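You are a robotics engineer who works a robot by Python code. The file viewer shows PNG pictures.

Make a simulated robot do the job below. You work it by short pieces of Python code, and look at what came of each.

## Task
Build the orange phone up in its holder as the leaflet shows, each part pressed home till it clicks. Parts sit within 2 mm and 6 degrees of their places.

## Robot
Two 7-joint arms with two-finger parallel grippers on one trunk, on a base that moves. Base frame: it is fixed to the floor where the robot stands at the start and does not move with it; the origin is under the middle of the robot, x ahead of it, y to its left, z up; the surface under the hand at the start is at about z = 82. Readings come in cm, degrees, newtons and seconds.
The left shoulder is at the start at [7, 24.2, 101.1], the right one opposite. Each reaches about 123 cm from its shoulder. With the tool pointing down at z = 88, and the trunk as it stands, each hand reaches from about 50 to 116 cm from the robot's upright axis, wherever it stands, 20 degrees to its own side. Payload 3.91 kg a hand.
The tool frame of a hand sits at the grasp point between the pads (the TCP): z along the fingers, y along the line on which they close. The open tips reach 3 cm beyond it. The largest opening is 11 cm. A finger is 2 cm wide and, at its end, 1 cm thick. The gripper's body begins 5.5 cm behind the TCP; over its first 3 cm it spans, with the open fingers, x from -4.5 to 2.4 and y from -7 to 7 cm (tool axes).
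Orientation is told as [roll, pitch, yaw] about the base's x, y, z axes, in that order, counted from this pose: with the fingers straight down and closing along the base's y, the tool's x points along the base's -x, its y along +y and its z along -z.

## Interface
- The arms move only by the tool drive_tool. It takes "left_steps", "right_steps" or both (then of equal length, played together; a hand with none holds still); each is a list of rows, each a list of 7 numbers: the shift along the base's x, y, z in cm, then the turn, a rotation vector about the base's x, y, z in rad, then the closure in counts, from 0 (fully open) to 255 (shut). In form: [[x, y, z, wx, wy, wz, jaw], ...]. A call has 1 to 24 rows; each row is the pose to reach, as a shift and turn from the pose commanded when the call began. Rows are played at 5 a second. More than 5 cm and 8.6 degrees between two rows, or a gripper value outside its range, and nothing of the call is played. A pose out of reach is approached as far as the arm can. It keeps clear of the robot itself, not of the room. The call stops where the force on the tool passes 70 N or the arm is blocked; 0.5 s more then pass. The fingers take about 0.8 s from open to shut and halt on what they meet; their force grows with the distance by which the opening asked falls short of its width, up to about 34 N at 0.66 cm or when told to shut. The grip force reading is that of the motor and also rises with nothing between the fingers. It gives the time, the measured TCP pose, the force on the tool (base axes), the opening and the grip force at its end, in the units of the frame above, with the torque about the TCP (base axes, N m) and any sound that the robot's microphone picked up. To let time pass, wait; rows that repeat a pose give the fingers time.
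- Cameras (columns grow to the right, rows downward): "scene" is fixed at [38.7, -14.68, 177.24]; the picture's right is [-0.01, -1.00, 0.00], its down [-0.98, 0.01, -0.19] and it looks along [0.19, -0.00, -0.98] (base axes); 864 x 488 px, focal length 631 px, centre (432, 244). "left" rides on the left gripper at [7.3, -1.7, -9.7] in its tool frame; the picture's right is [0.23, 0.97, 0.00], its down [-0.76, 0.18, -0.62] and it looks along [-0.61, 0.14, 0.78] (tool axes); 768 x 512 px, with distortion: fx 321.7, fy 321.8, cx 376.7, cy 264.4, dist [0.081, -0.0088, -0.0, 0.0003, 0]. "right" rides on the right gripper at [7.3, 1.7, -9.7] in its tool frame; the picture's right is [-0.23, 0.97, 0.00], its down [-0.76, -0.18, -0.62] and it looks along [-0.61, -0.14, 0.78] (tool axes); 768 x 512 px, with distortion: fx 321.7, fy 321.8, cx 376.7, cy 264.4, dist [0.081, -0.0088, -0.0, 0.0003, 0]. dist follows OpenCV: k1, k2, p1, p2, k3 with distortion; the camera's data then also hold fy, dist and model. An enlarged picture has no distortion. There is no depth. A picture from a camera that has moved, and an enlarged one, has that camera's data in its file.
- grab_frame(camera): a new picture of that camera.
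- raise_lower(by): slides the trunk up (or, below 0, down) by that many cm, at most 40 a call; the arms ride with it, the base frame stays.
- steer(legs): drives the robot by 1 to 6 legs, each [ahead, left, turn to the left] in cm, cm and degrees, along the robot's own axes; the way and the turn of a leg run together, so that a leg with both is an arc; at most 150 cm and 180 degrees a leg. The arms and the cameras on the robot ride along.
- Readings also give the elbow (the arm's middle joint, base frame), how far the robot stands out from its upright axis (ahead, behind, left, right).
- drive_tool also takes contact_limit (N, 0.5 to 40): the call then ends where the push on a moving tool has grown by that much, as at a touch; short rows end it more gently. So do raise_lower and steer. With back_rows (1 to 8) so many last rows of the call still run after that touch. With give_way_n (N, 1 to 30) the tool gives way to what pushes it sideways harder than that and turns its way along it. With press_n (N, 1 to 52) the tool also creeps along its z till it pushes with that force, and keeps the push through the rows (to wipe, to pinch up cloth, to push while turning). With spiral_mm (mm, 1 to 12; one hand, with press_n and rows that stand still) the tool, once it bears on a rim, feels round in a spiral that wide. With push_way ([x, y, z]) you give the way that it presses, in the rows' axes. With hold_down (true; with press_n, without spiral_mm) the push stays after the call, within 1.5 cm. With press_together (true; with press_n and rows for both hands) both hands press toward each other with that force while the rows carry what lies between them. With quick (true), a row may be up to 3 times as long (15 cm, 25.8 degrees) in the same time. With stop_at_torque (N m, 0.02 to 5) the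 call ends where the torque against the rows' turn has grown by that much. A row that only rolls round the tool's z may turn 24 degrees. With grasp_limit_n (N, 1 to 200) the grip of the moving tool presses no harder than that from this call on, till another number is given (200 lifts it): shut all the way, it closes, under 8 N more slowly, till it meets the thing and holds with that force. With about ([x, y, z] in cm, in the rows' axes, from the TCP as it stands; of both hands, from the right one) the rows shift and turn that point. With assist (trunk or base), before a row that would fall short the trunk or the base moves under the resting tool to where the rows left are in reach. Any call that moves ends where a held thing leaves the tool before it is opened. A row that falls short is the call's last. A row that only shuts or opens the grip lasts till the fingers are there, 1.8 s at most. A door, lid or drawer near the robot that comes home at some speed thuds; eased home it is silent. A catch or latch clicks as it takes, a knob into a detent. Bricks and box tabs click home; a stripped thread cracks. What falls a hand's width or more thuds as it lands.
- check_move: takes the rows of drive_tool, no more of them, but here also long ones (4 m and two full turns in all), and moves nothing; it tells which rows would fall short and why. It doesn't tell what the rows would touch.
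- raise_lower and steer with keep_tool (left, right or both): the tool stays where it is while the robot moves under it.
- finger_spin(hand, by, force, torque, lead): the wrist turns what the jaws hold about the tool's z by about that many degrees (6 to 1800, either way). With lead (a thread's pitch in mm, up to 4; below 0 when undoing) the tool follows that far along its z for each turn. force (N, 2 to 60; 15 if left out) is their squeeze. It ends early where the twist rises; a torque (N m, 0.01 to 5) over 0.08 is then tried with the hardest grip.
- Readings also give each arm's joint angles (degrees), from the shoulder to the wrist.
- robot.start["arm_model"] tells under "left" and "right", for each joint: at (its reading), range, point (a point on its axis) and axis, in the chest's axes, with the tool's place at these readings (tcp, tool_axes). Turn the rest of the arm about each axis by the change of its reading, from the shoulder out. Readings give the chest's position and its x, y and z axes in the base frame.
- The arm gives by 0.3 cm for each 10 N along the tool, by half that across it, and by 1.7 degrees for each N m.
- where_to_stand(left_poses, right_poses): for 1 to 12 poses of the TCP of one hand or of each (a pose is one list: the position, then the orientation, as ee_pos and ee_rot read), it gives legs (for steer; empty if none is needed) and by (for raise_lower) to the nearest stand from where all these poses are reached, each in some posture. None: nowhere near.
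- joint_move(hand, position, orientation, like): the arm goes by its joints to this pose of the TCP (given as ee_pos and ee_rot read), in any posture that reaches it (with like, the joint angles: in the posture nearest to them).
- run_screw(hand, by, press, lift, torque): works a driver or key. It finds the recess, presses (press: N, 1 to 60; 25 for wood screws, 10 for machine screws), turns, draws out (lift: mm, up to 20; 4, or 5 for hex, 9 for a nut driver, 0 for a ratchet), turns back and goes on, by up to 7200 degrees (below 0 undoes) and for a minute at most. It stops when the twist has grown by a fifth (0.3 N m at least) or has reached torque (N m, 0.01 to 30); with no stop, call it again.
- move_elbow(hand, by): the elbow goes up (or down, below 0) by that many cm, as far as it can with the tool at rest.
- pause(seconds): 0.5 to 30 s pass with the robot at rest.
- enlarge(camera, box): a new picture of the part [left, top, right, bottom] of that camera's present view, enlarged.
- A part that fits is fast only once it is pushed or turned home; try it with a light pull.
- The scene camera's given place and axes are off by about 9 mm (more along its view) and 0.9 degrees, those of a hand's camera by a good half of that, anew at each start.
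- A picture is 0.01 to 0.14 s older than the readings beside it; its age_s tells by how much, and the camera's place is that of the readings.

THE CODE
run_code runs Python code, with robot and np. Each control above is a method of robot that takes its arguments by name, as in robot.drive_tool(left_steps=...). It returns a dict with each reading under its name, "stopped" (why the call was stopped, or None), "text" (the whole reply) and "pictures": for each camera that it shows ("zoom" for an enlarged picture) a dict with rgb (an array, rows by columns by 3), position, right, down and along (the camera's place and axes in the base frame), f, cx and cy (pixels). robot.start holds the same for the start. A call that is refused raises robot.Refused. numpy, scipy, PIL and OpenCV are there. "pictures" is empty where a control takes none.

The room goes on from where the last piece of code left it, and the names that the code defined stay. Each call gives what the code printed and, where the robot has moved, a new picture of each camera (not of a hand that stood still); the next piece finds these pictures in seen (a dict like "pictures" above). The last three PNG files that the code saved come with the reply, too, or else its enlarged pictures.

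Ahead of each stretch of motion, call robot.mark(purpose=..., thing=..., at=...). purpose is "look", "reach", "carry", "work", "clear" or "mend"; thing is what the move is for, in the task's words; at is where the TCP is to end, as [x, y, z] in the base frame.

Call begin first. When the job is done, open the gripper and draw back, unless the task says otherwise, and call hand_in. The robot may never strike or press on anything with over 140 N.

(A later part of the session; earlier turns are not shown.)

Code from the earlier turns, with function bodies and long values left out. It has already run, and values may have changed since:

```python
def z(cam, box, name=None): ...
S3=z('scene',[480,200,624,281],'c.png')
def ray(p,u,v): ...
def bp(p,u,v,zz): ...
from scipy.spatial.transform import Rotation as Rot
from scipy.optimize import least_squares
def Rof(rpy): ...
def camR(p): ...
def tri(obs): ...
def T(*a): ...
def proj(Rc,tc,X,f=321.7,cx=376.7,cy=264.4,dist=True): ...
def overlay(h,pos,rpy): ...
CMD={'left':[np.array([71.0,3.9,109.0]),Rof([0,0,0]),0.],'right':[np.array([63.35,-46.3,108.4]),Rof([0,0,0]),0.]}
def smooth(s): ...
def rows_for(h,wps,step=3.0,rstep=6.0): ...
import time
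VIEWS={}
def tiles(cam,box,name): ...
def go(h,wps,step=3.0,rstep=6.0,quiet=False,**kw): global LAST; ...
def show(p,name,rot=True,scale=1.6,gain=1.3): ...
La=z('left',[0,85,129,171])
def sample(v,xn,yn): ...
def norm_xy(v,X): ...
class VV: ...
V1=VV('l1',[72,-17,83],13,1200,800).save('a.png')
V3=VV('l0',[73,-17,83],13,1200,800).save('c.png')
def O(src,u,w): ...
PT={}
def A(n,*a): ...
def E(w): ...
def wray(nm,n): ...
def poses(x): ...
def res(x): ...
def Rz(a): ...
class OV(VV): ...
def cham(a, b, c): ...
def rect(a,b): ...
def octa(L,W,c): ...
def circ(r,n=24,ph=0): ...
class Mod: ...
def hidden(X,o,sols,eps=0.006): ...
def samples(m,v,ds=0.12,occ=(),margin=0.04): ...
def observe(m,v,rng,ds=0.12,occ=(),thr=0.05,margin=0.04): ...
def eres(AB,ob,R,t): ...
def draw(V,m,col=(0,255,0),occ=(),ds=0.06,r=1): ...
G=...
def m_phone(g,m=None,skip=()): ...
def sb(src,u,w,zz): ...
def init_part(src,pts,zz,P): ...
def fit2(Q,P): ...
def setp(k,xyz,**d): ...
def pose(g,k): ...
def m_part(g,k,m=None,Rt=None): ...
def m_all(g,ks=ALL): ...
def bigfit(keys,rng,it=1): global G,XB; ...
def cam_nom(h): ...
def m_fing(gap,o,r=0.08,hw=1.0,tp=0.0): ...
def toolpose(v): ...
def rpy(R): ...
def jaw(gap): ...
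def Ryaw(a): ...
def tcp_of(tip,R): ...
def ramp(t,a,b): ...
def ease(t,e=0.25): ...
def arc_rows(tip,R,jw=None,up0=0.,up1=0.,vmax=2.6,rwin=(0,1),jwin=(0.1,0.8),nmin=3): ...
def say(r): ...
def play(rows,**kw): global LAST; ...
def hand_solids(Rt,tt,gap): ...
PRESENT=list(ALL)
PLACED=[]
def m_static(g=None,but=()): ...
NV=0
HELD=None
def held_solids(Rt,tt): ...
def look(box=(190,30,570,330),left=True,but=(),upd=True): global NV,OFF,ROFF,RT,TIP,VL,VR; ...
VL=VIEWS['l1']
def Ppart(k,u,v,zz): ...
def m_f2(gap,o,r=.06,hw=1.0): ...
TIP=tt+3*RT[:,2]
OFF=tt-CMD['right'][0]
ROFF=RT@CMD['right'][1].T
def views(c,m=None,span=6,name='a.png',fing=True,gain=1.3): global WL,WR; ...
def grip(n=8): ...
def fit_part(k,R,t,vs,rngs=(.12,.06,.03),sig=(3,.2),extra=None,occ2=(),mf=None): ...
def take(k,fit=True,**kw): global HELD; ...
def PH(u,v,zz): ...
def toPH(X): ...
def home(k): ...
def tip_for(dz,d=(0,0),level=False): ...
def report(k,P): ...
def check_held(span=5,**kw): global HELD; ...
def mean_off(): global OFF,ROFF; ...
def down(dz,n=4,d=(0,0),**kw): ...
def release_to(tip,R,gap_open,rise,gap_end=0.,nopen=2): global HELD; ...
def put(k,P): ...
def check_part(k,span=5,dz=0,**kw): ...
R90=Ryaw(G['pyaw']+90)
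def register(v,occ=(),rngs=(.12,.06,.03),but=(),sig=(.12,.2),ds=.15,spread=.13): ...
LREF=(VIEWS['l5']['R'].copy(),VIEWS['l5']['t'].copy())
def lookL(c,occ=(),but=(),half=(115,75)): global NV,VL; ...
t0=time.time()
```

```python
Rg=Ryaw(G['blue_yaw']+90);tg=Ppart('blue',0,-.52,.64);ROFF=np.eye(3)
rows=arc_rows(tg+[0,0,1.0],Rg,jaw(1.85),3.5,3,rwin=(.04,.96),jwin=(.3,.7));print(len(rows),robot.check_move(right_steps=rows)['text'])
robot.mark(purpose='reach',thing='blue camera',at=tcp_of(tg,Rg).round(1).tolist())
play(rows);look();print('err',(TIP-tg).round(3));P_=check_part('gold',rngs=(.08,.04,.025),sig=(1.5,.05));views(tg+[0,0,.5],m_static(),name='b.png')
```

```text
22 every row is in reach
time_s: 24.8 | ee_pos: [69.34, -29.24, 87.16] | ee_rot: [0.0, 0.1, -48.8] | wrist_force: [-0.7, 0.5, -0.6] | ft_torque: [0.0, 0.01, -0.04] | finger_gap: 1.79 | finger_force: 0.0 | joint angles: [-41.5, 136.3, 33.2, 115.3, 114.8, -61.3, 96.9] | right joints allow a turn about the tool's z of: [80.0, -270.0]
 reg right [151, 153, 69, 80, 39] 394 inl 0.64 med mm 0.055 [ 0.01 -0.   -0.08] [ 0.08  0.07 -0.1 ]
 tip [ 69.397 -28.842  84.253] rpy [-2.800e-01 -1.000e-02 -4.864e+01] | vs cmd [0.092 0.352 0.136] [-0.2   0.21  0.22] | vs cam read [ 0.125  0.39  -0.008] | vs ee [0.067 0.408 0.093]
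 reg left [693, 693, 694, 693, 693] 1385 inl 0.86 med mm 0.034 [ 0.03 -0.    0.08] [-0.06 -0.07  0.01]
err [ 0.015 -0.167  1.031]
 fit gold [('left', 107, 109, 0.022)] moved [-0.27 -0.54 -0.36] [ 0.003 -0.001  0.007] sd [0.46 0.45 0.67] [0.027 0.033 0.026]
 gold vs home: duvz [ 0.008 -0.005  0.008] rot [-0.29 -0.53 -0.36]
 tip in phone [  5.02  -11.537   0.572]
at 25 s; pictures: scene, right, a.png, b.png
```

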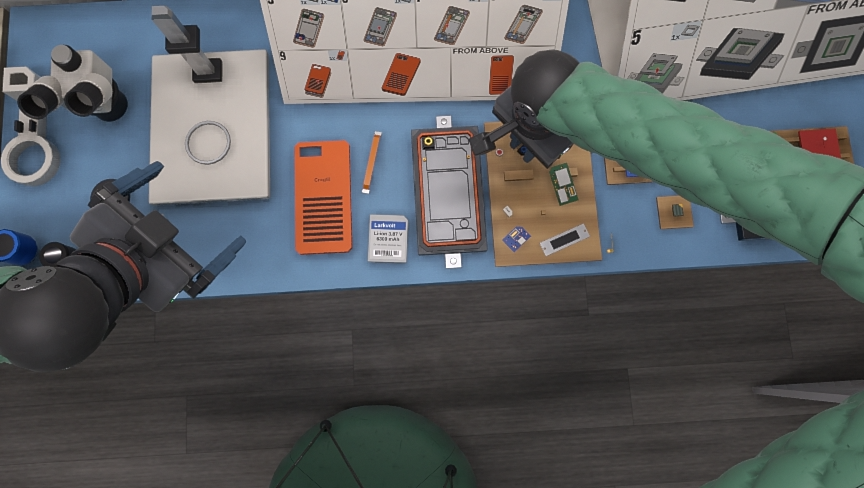

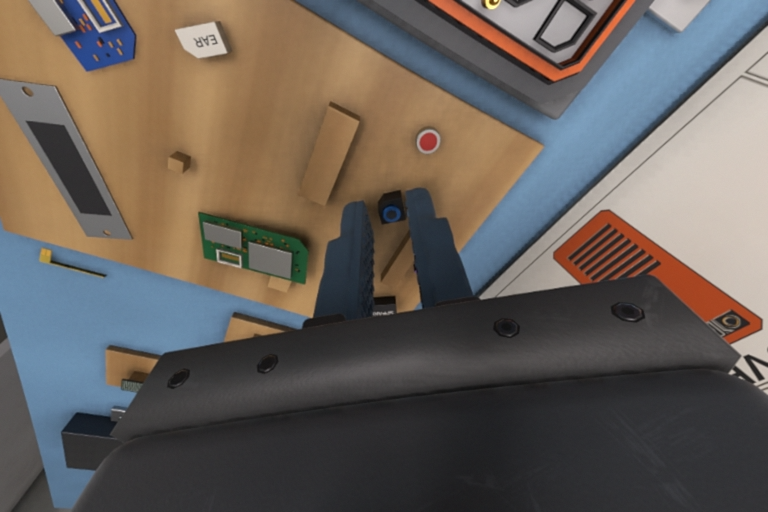

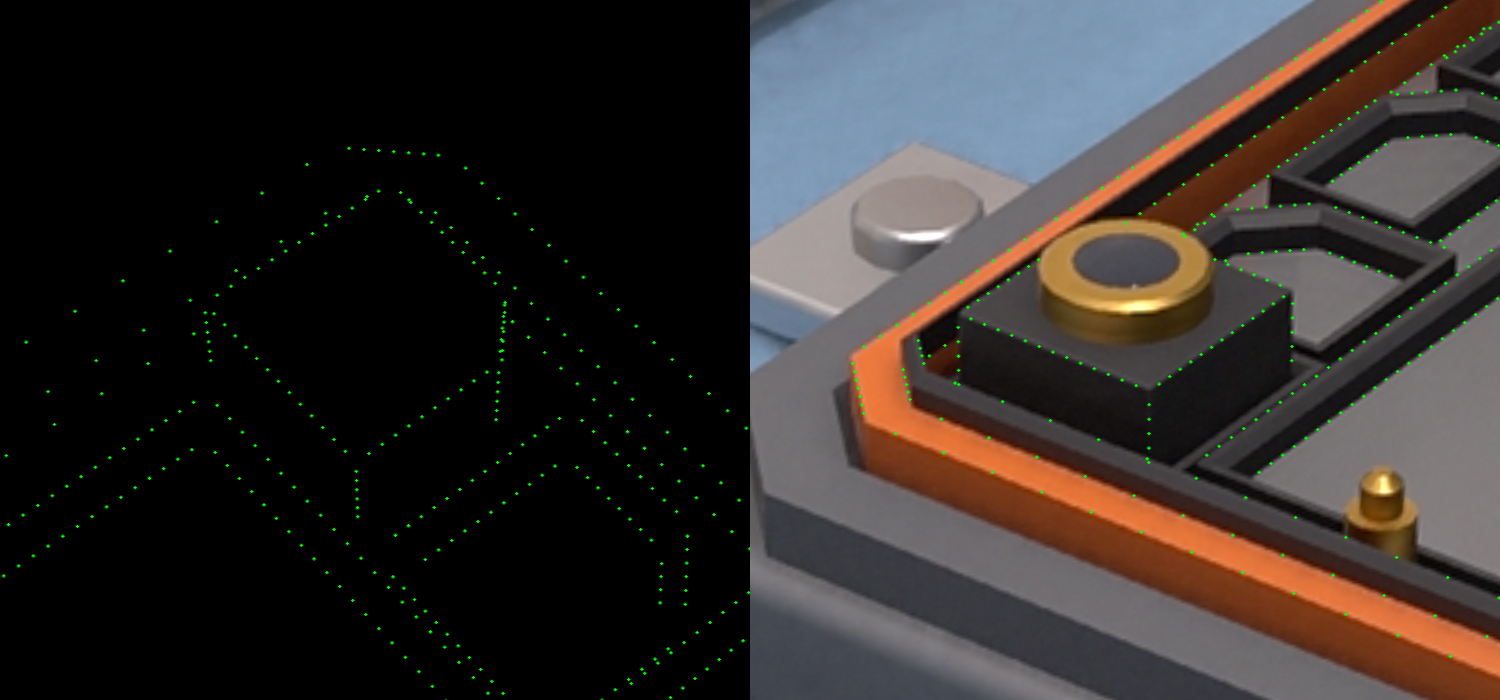

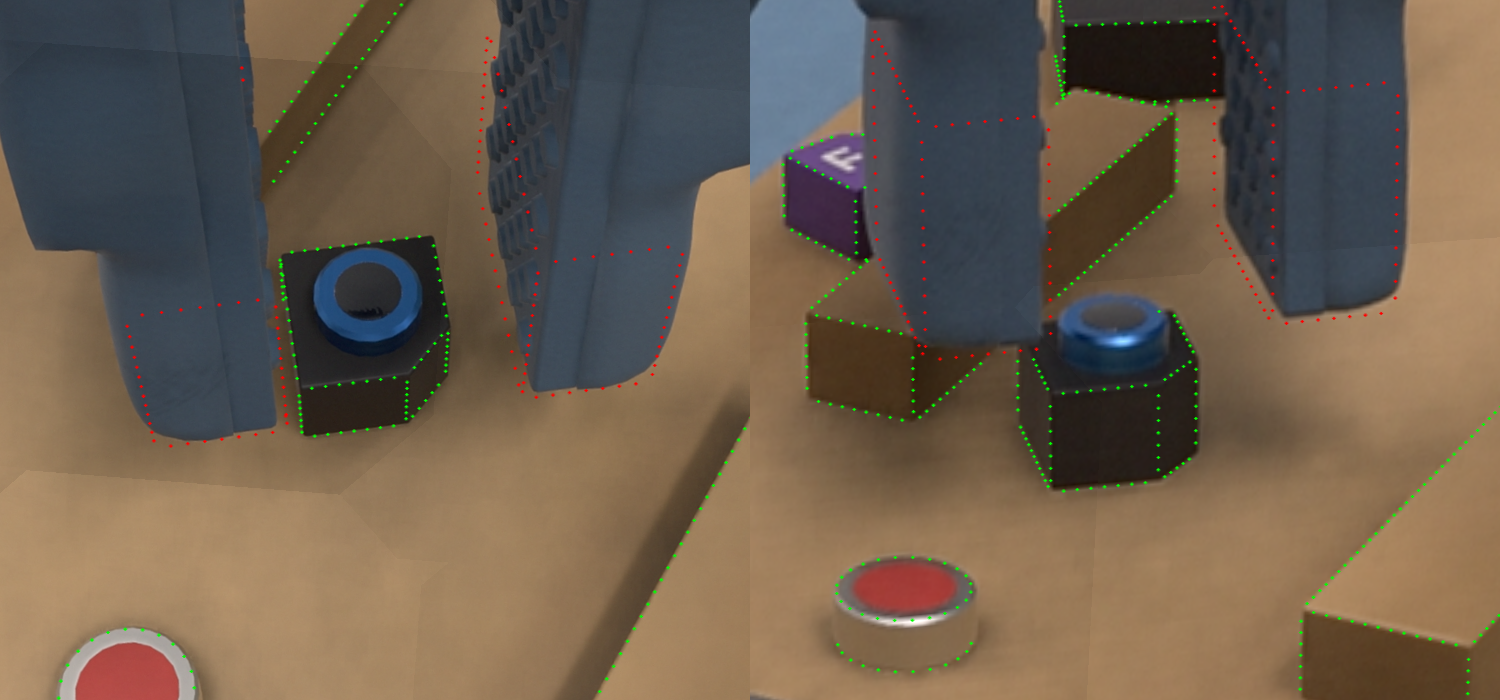

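```python
LENS=dict(gold=(.58,.3),blue=(.44,.3))
def descend_grip(k,tg,Rg,tol=(.2,.12,.08),n=8,**kw):
    play(arc_rows(tg+[0,0,.02],Rg,nmin=4));look(left=False);e=(TIP-tg)@Rg;print(' err in tool axes',e.round(3))
    if (np.abs(e)<tol).all():
        grip(n);look(but=(k,));P=take(k,**kw);views(P[1]+[0,0,.5],m_part(G,k,Rt=P));return True
    lookL(TIP);views(tg,m_static());return False
descend_grip('blue',tg,Rg)
```

```text
time_s: 25.9 | ee_pos: [69.39, -29.11, 86.19] | ee_rot: [0.0, -0.2, -49.1] | wrist_force: [0.5, -0.2, 0.6] | ft_torque: [0.0, 0.0, 0.01] | finger_gap: 1.79 | finger_force: 0.1 | joint angles: [-42.1, 136.7, 32.8, 115.7, 113.9, -60.0, 98.0] | right joints allow a turn about the tool's z of: [80.0, -270.0]
 reg right [162, 53, 87, 89, 166] 395 inl 0.70 med mm 0.062 [-0.05  0.03 -0.06] [-0.05 -0.03  0.04]
 tip [ 69.388 -28.614  83.207] rpy [-2.000e-02 -2.200e-01 -4.908e+01] | vs cmd [0.091 0.423 0.101] [-0.37  0.07 -0.  ] | vs cam read [0.019 0.312 0.092] | vs ee [-0.009  0.505  0.017]
 err in tool axes [0.042 0.045 0.015]
time_s: 27.1 | ee_pos: [69.36, -29.02, 86.22] | ee_rot: [0.0, -0.1, -49.1] | wrist_force: [0.5, 1.1, 1.5] | mean force: [-0.04, 0.0, 0.48] | ft_torque: [-0.04, -0.01, -0.03] | finger_gap: 1.24 | finger_force: 8.1 | joint angles: [-42.1, 136.7, 32.8, 115.6, 114.0, -60.1, 97.9] | right joints allow a turn about the tool's z of: [80.0, -270.0]
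 reg right [144, 141, 145, 47, 80] 330 inl 0.73 med mm 0.041 [-0.15  0.03 -0.12] [ 0.01  0.09 -0.1 ]
 tip [ 69.377 -28.618  83.274] rpy [ 1.000e-02 -1.700e-01 -4.908e+01] | vs cmd [0.08  0.416 0.168] [-0.31  0.08 -0.01] | vs cam read [ 0.045  0.385 -0.021] | vs ee [0.01  0.409 0.054]
 reg left [690, 690, 689, 690, 689] 1357 inl 0.87 med mm 0.033 [ 0.04 -0.02  0.08] [-0.06 -0.07 -0.02]
 fit blue [('right', 63, 77, 0.034), ('left', 76, 76, 0.072)] moved [ 0.49  0.33 -0.52] [0.017 0.018 0.017] sd [0.67 0.59 0.75] [0.006 0.008 0.011]
 in tool [-0.555 -0.006  3.677]
at 27 s; pictures: scene, right, a.png
```

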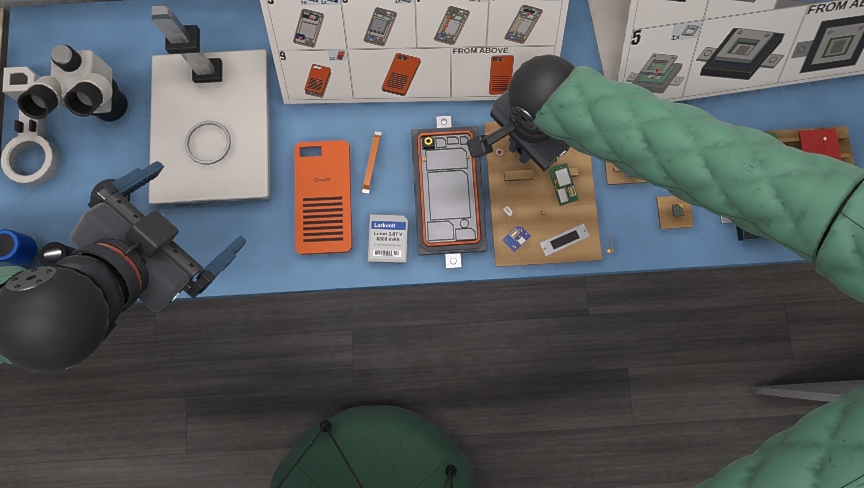

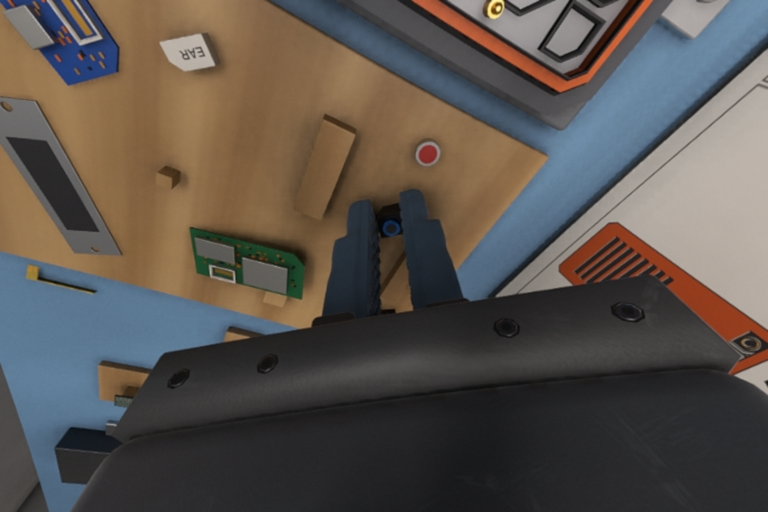

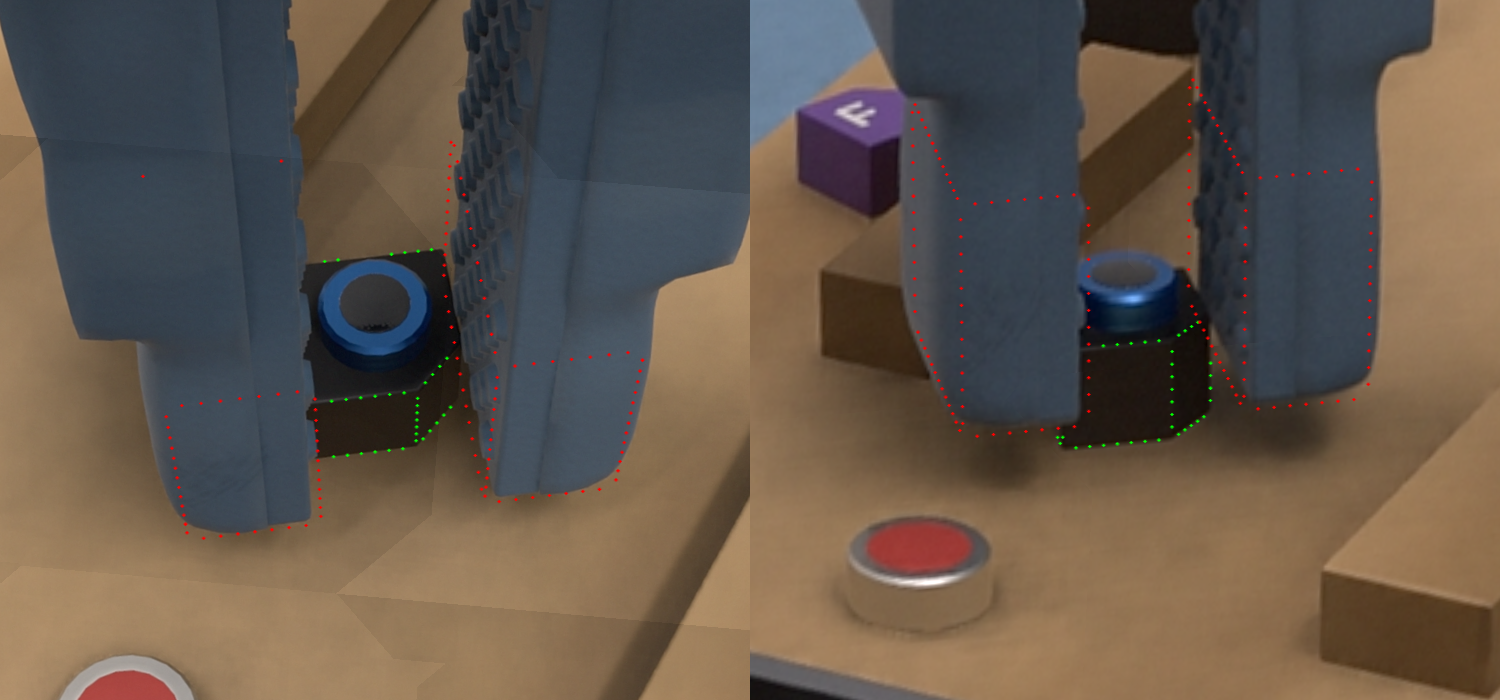

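```python
def carry(thing,dz=.55,up0=4,up1=2.5,level=True,**kw):
    global ROFF
    ROFF=np.eye(3);tp,Rp=tip_for(dz,level=level)
    rows=arc_rows(tp,Rp,None,up0,up1,**{**dict(vmax=2.2,rwin=(.1,.92)),**kw})
    txt=robot.check_move(right_steps=rows if len(rows)<=24 else rows[::-2][::-1])['text'];print(len(rows),rpy(Rp).round(1),txt);assert txt.startswith('every')
    robot.mark(purpose='carry',thing=thing,at=tcp_of(*tip_for(0.1)).round(1).tolist())
    play(rows);look();return check_held()
P_=carry('blue camera',rwin=(.13,.97))
```

```text
24 [ 0.   0.  93.1] every row is in reach
time_s: 32.4 | ee_pos: [70.98, -17.42, 87.79] | ee_rot: [-0.2, 0.1, 92.9] | wrist_force: [-0.3, -1.0, -0.8] | ft_torque: [-0.01, -0.02, 0.01] | finger_gap: 1.24 | finger_force: 8.6 | joint angles: [-57.1, 138.7, 55.8, 113.2, 108.1, -70.8, -31.3] | right joints allow a turn about the tool's z of: [210.0, -140.0]
 reg right [304, 184, 157, 206, 227] 485 inl 0.99 med mm 0.019 [-0.04  0.01  0.12] [ 0.04 -0.04  0.08]
 tip [ 70.887 -17.095  84.84 ] rpy [-0.25  0.1  93.01] | vs cmd [0.007 0.397 0.1  ] [-0.09 -0.25 -0.1 ] | vs cam read [0.08  0.311 0.109] | vs ee [-0.106  0.33   0.05 ]
 reg left [534, 534, 534, 534, 534] 991 inl 0.87 med mm 0.031 [ 0.01 -0.01  0.08] [-0.08  0.01  0.  ]
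 fit blue [('right', 71, 77, 0.03), ('left', 70, 75, 0.05)] moved [-0.49 -0.45  0.62] [ 0.     0.015 -0.025] sd [0.42 0.53 0.46] [0.004 0.005 0.006]
 in tool [-0.565 -0.012  3.702] tip in phone [7.085 0.123 1.159]
 blue vs home: duvz [-0.052 -0.012  0.456] rot [-1.36 -0.63  0.51]
at 32 s; pictures: scene, right, a.png
```

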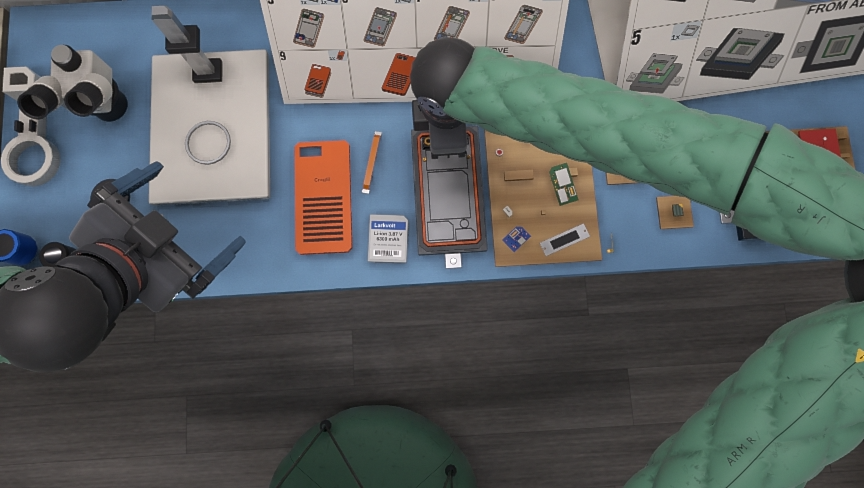

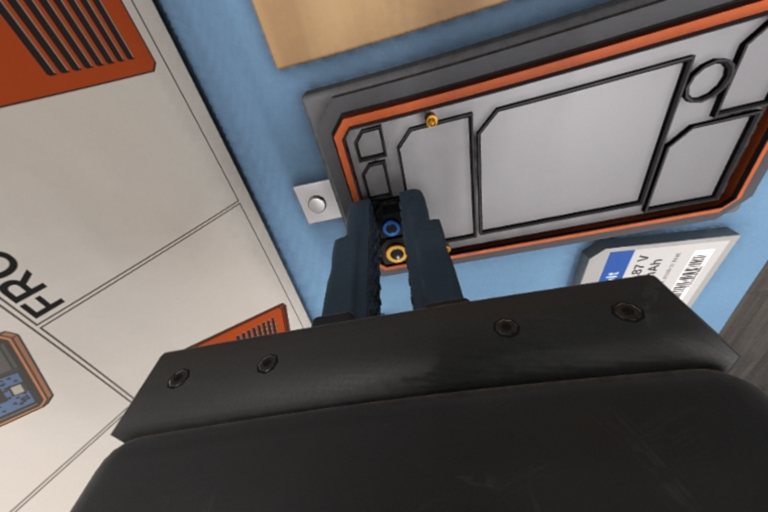

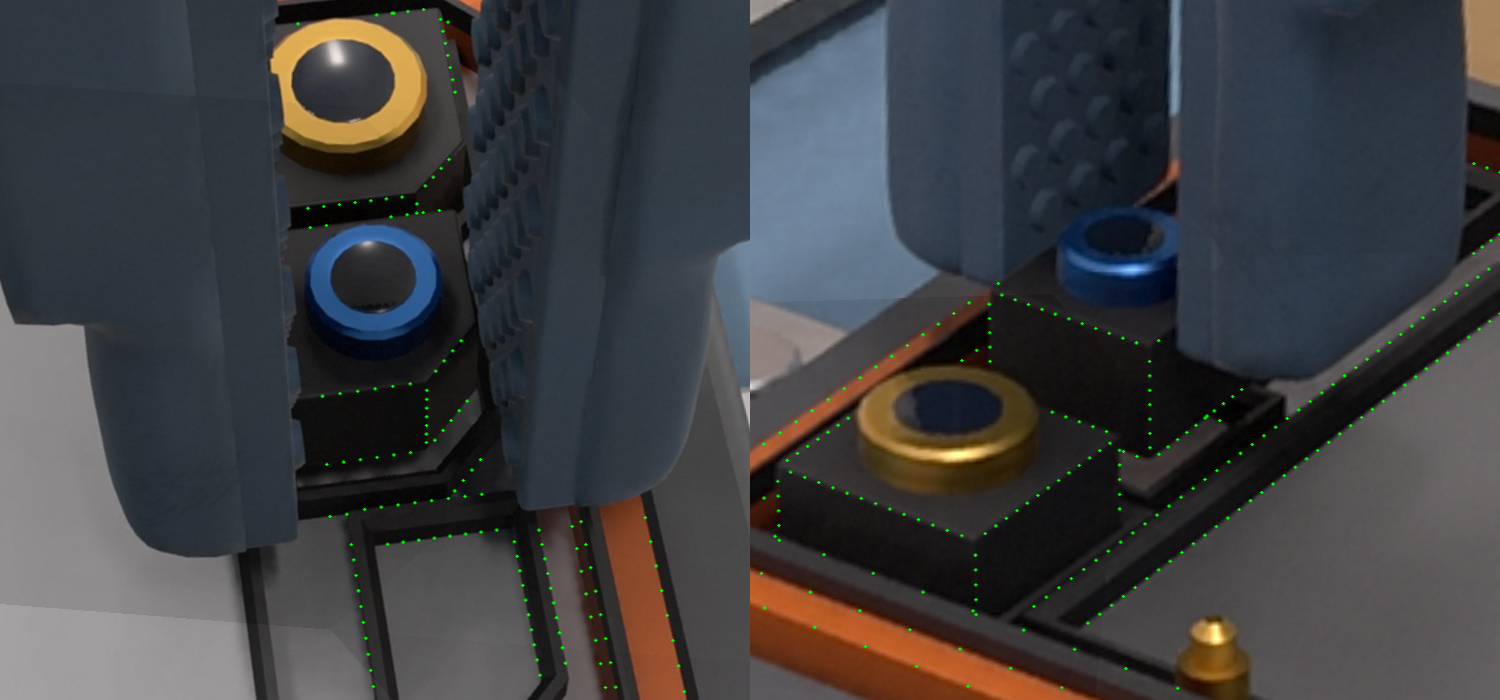

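```python
def insert(dz_end=-.15,limit=4,level=True,mid=.34,n=5):
    p0,Ra,j=CMD['right'];tp,Rp=tip_for(mid,level=level);D=tcp_of(tp,Rp)-p0;rv=Rot.from_matrix(ROFF.T@Rp@Ra.T).as_rotvec();z1=min(D[2],0);z2=D[2]+dz_end-mid
    rows=[[D[0]*.7,D[1]*.7,z1*.4,*(rv*.7),j],[D[0],D[1],z1,*rv,j]]+[[D[0],D[1],z1+(z2-z1)*i/n,*rv,j] for i in range(1,n+1)]
    return play(rows,contact_limit=limit)
insert(-.2,5);look();P_=check_held(rngs=(.06,.04,.025),sig=(2,.08))
```

```text
time_s: 33.9 | ee_pos: [70.97, -17.51, 87.37] | ee_rot: [0.3, 0.1, 92.8] | wrist_force: [0.0, -2.9, 5.0] | ft_torque: [-0.02, -0.01, -0.03] | finger_gap: 1.24 | finger_force: 8.9 | joint angles: [-57.5, 138.9, 55.6, 112.9, 108.3, -70.8, -31.4] | right joints allow a turn about the tool's z of: [210.0, -140.0] | heard: snap
 reg right [294, 99, 63, 195, 206] 469 inl 0.99 med mm 0.019 [-0.03  0.08  0.02] [ 0.05 -0.08  0.06]
 tip [ 70.944 -17.079  84.392] rpy [ 0.26  0.12 92.92] | vs cmd [0.028 0.408 0.309] [-0.22  0.    0.33] | vs cam read [0.098 0.249 0.12 ] | vs ee [-0.013  0.438  0.022]
 reg left [458, 458, 458, 456, 456] 948 inl 0.79 med mm 0.056 [0.03 0.01 0.03] [-0.01 -0.02  0.02]
 fit blue [('right', 43, 46, 0.014), ('left', 30, 38, 0.032)] moved [-0.22 -0.18 -0.05] [-0.003 -0.011  0.009] sd [0.55 0.79 0.65] [0.01  0.007 0.008]
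 in tool [-0.552 -0.01   3.693] tip in phone [7.142 0.136 0.712]
 blue vs home: duvz [-0.002 -0.012  0.017] rot [-1.61 -0.28  0.38]
at 34 s; pictures: scene, right, a.png
```

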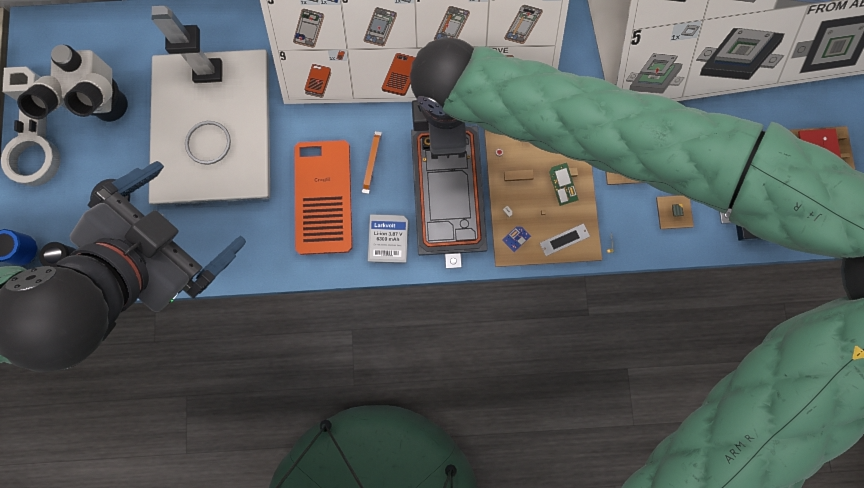

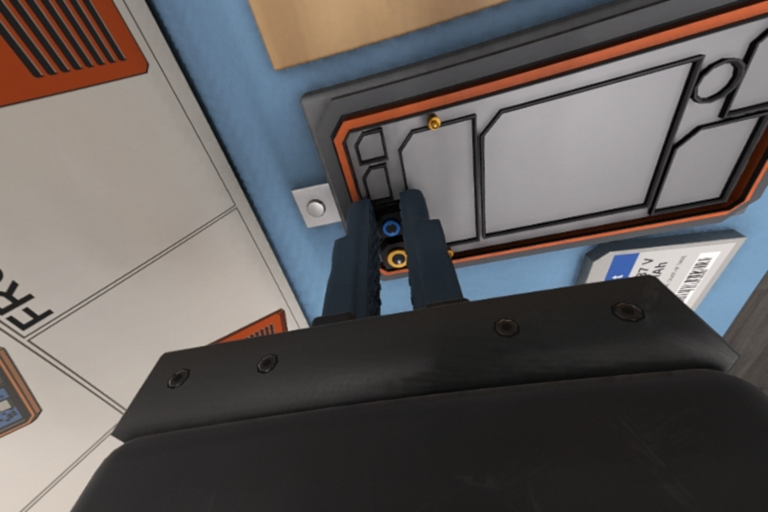

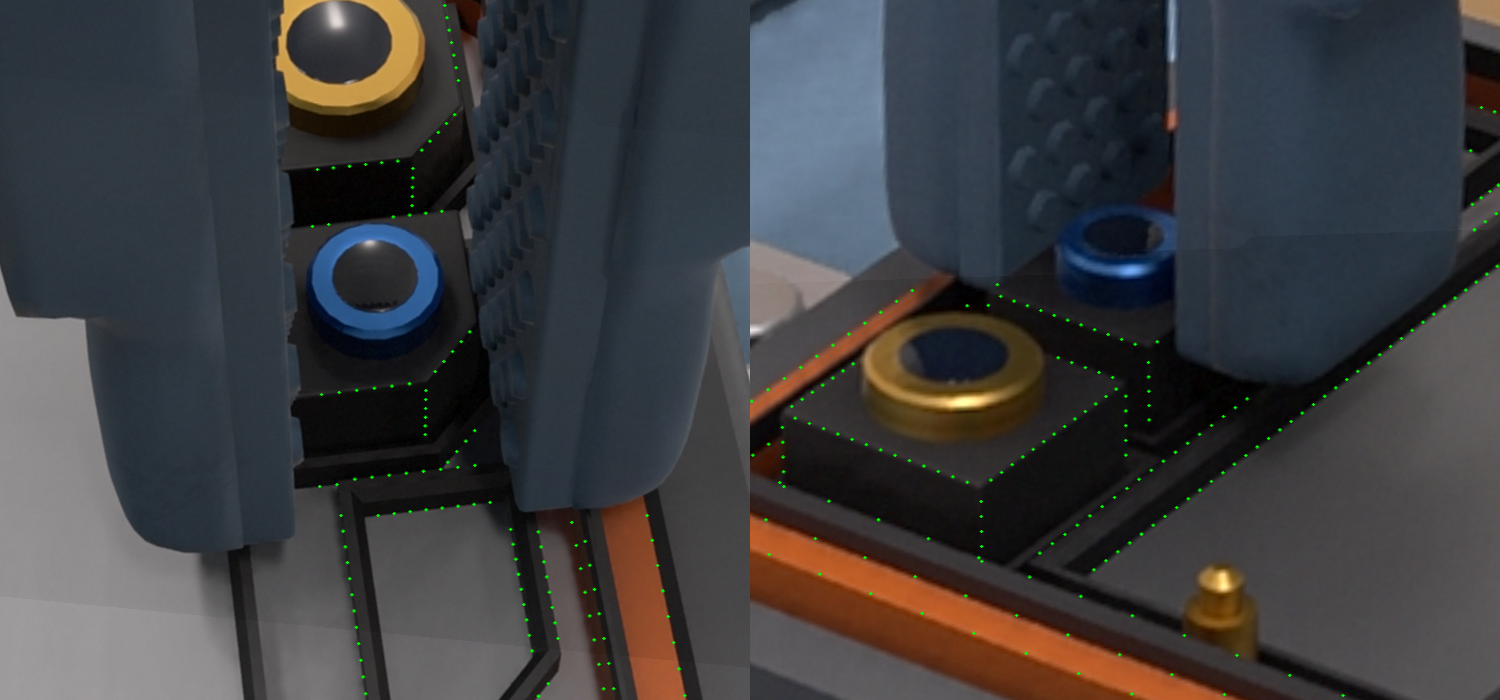

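```python
def reach(k,thing,tg,Rg,gap,open_first=None,hover=.9,up0=3.5,up1=2.5,**kw):
    global HELD,ROFF,OFF
    ROFF=np.eye(3)
    if open_first:
        robot.mark(purpose='clear',thing=NAME[HELD[0]],at=(CMD['right'][0]+[0,0,.2]).round(1).tolist())
        kk=HELD[0];HELD=None;put(kk,home(kk));PRESENT.append(kk);PLACED.append(kk)
        play([[0,0,.08,0,0,0,jaw(open_first)],[0,0,.16,0,0,0,jaw(open_first)]]);OFF=OFF-[0,0,.12]
    rows=arc_rows(tg-Rg[:,2]*hover,Rg,jaw(gap),up0,up1,**{**dict(vmax=2.4,rwin=(.14,.96),jwin=(.3,.7)),**kw})
    txt=robot.check_move(right_steps=rows if len(rows)<=24 else rows[::-2][::-1])['text'];print(len(rows),txt);assert txt.startswith('every')
    robot.mark(purpose='reach',thing=thing,at=tcp_of(tg,Rg).round(1).tolist())
    play(rows);look();print('err',(TIP-tg).round(3));views(tg+[0,0,.4],m_static(),name='b.png')
NAME=dict(gold='gold camera',blue='blue camera',ear='earpiece',F='front camera',spk='speaker',mot='vibration motor',main='main board',sub='charging board',bat='battery',flex='flex cable',sh='shield plate',cov='back cover')
Rg=Ryaw(G['ear_yaw']+90);tg=Ppart('ear',0,-.2,.38)
reach('ear','earpiece',tg,Rg,1.5,open_first=1.75)
```

```text
time_s: 35.6 | ee_pos: [70.97, -17.49, 87.33] | ee_rot: [0.4, 0.1, 92.8] | wrist_force: [-0.5, 0.4, 0.7] | ft_torque: [-0.02, -0.01, 0.0] | finger_gap: 1.74 | finger_force: 0.0 | joint angles: [-57.5, 139.0, 55.5, 112.9, 108.4, -70.8, -31.5] | right joints allow a turn about the tool's z of: [210.0, -140.0]
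11 every row is in reach
time_s: 38.3 | ee_pos: [60.09, -26.91, 86.72] | ee_rot: [0.1, 0.0, 38.5] | wrist_force: [0.5, -0.1, 0.1] | ft_torque: [0.01, -0.05, 0.02] | finger_gap: 1.43 | finger_force: 0.0 | joint angles: [-46.5, 125.9, 44.9, 127.6, 104.9, -69.8, 22.7] | right joints allow a turn about the tool's z of: [160.0, -190.0]
 reg right [149, 170, 91, 108, 69] 478 inl 0.65 med mm 0.068 [ 0.16 -0.38 -0.13] [ 0.02  0.05 -0.02]
 tip [ 60.19  -26.53   83.754] rpy [-0.04 -0.3  38.38] | vs cmd [0.121 0.476 0.082] [ 0.16 -0.27  0.02] | vs cam read [0.175 0.367 0.118] | vs ee [0.086 0.371 0.034]
 reg left [723, 722, 720, 719, 719] 1464 inl 0.85 med mm 0.037 [ 0.07  0.02 -0.  ] [ 0.03 -0.05  0.03]
err [0.107 0.076 0.793]
at 38 s; pictures: scene, right, b.png
```

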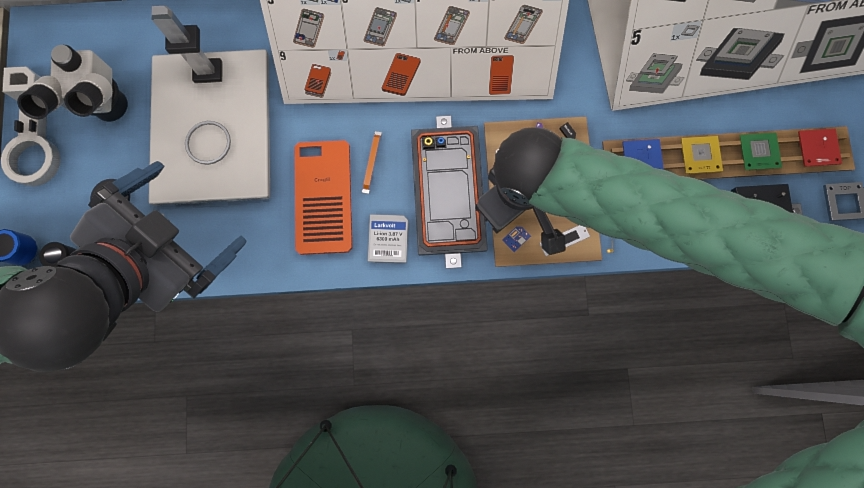

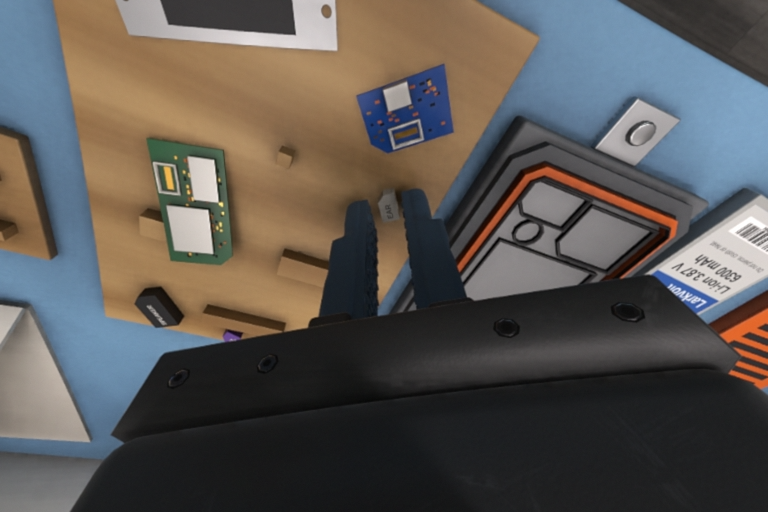

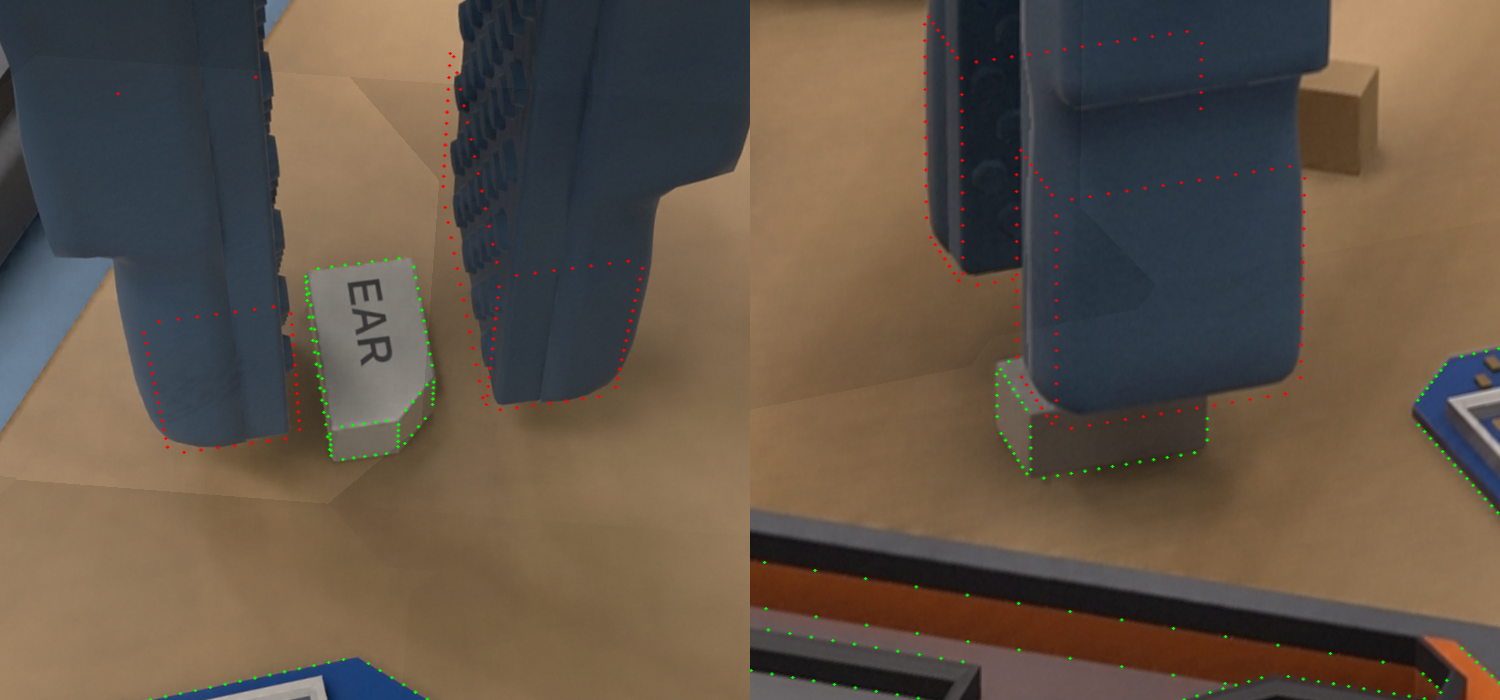

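```python
print(list(VIEWS))
def TT(*a):
    X,e=tri([wray(*O(*x)) for x in a]);return X,np.round(e,3)
for a in (((V3,403,645),(V1,300,403)),((V3,455,776),(V1,316,478))): X,e=TT(*a);print(toPH(X).round(3),e)
X1=X;o_,d_=wray(*O(V1,317,512));print('rim foot',toPH(o_+d_*np.linalg.norm((X1-o_)[:2])/np.linalg.norm(d_[:2])))
for a in (((S3,370,62),(La,355,168)),((S3,394,61),(La,372,155)),((S3,396,83),(La,421,166)),((S3,371,84),(La,406,180))): print(TT(*a))
for n in('pinL','pinR'): print(n,toPH(tri([wray(*o) for o in PT[n]])[0]))
draw(VV(VR,[57,-27.6,82.7],8,1100,800),m_static(),ds=.12).save('a.png')
draw(VV(VR,[57.5,-20,83.7],10,1100,800),m_static(),ds=.12).save('b.png')
vm=tiles('right',[130,125,250,275],'rm');vm['R']=VR['R'].copy();vm['t']=VR['t'].copy();VR['tiles']+=vm['tiles']
VR['tiles']+=tiles('right',[100,0,350,60],'tmp')['tiles']+tiles('right',[560,100,768,300],'tmp')['tiles']
draw(VV(VR,[64.3,-34.9,83.3],8,1100,800),m_static(),ds=.12).save('c.png')
```

```text
['s0', 'l0', 'r0', 'l1', 'rf', 'r2', 'l3', 'r4', 'l5', 'r6', 'l7', 'r8', 'l9', 'r10', 'l11', 'r12', 'l13', 'r14', 'l15', 'r16', 'l17', 'r18', 'l19', 'r20', 'r21', 'l22', 'r23', 'l24', 'r25', 'l26', 'r27', 'l28']
[9.389 3.955 0.081] [0.001 0.001]
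[8.278 5.108 0.163] [0.029 0.029]
rim foot [ 8.25819923  5.09118122 -0.23931433]
(array([ 60.27519665, -31.45025823,  83.40214089]), array([0., 0.]))
(array([ 60.29475433, -32.06301137,  83.34365207]), array([0.012, 0.012]))
(array([ 59.73709882, -32.08235718,  83.36343081]), array([0.001, 0.001]))
(array([ 59.70325872, -31.44616114,  83.43099023]), array([0.002, 0.002]))
pinL [4.52646943 3.3341289  0.90502338]
pinR [ 4.54228715 -3.36617522  0.88981028]
at 38 s; pictures: a.png, b.png, c.png
```

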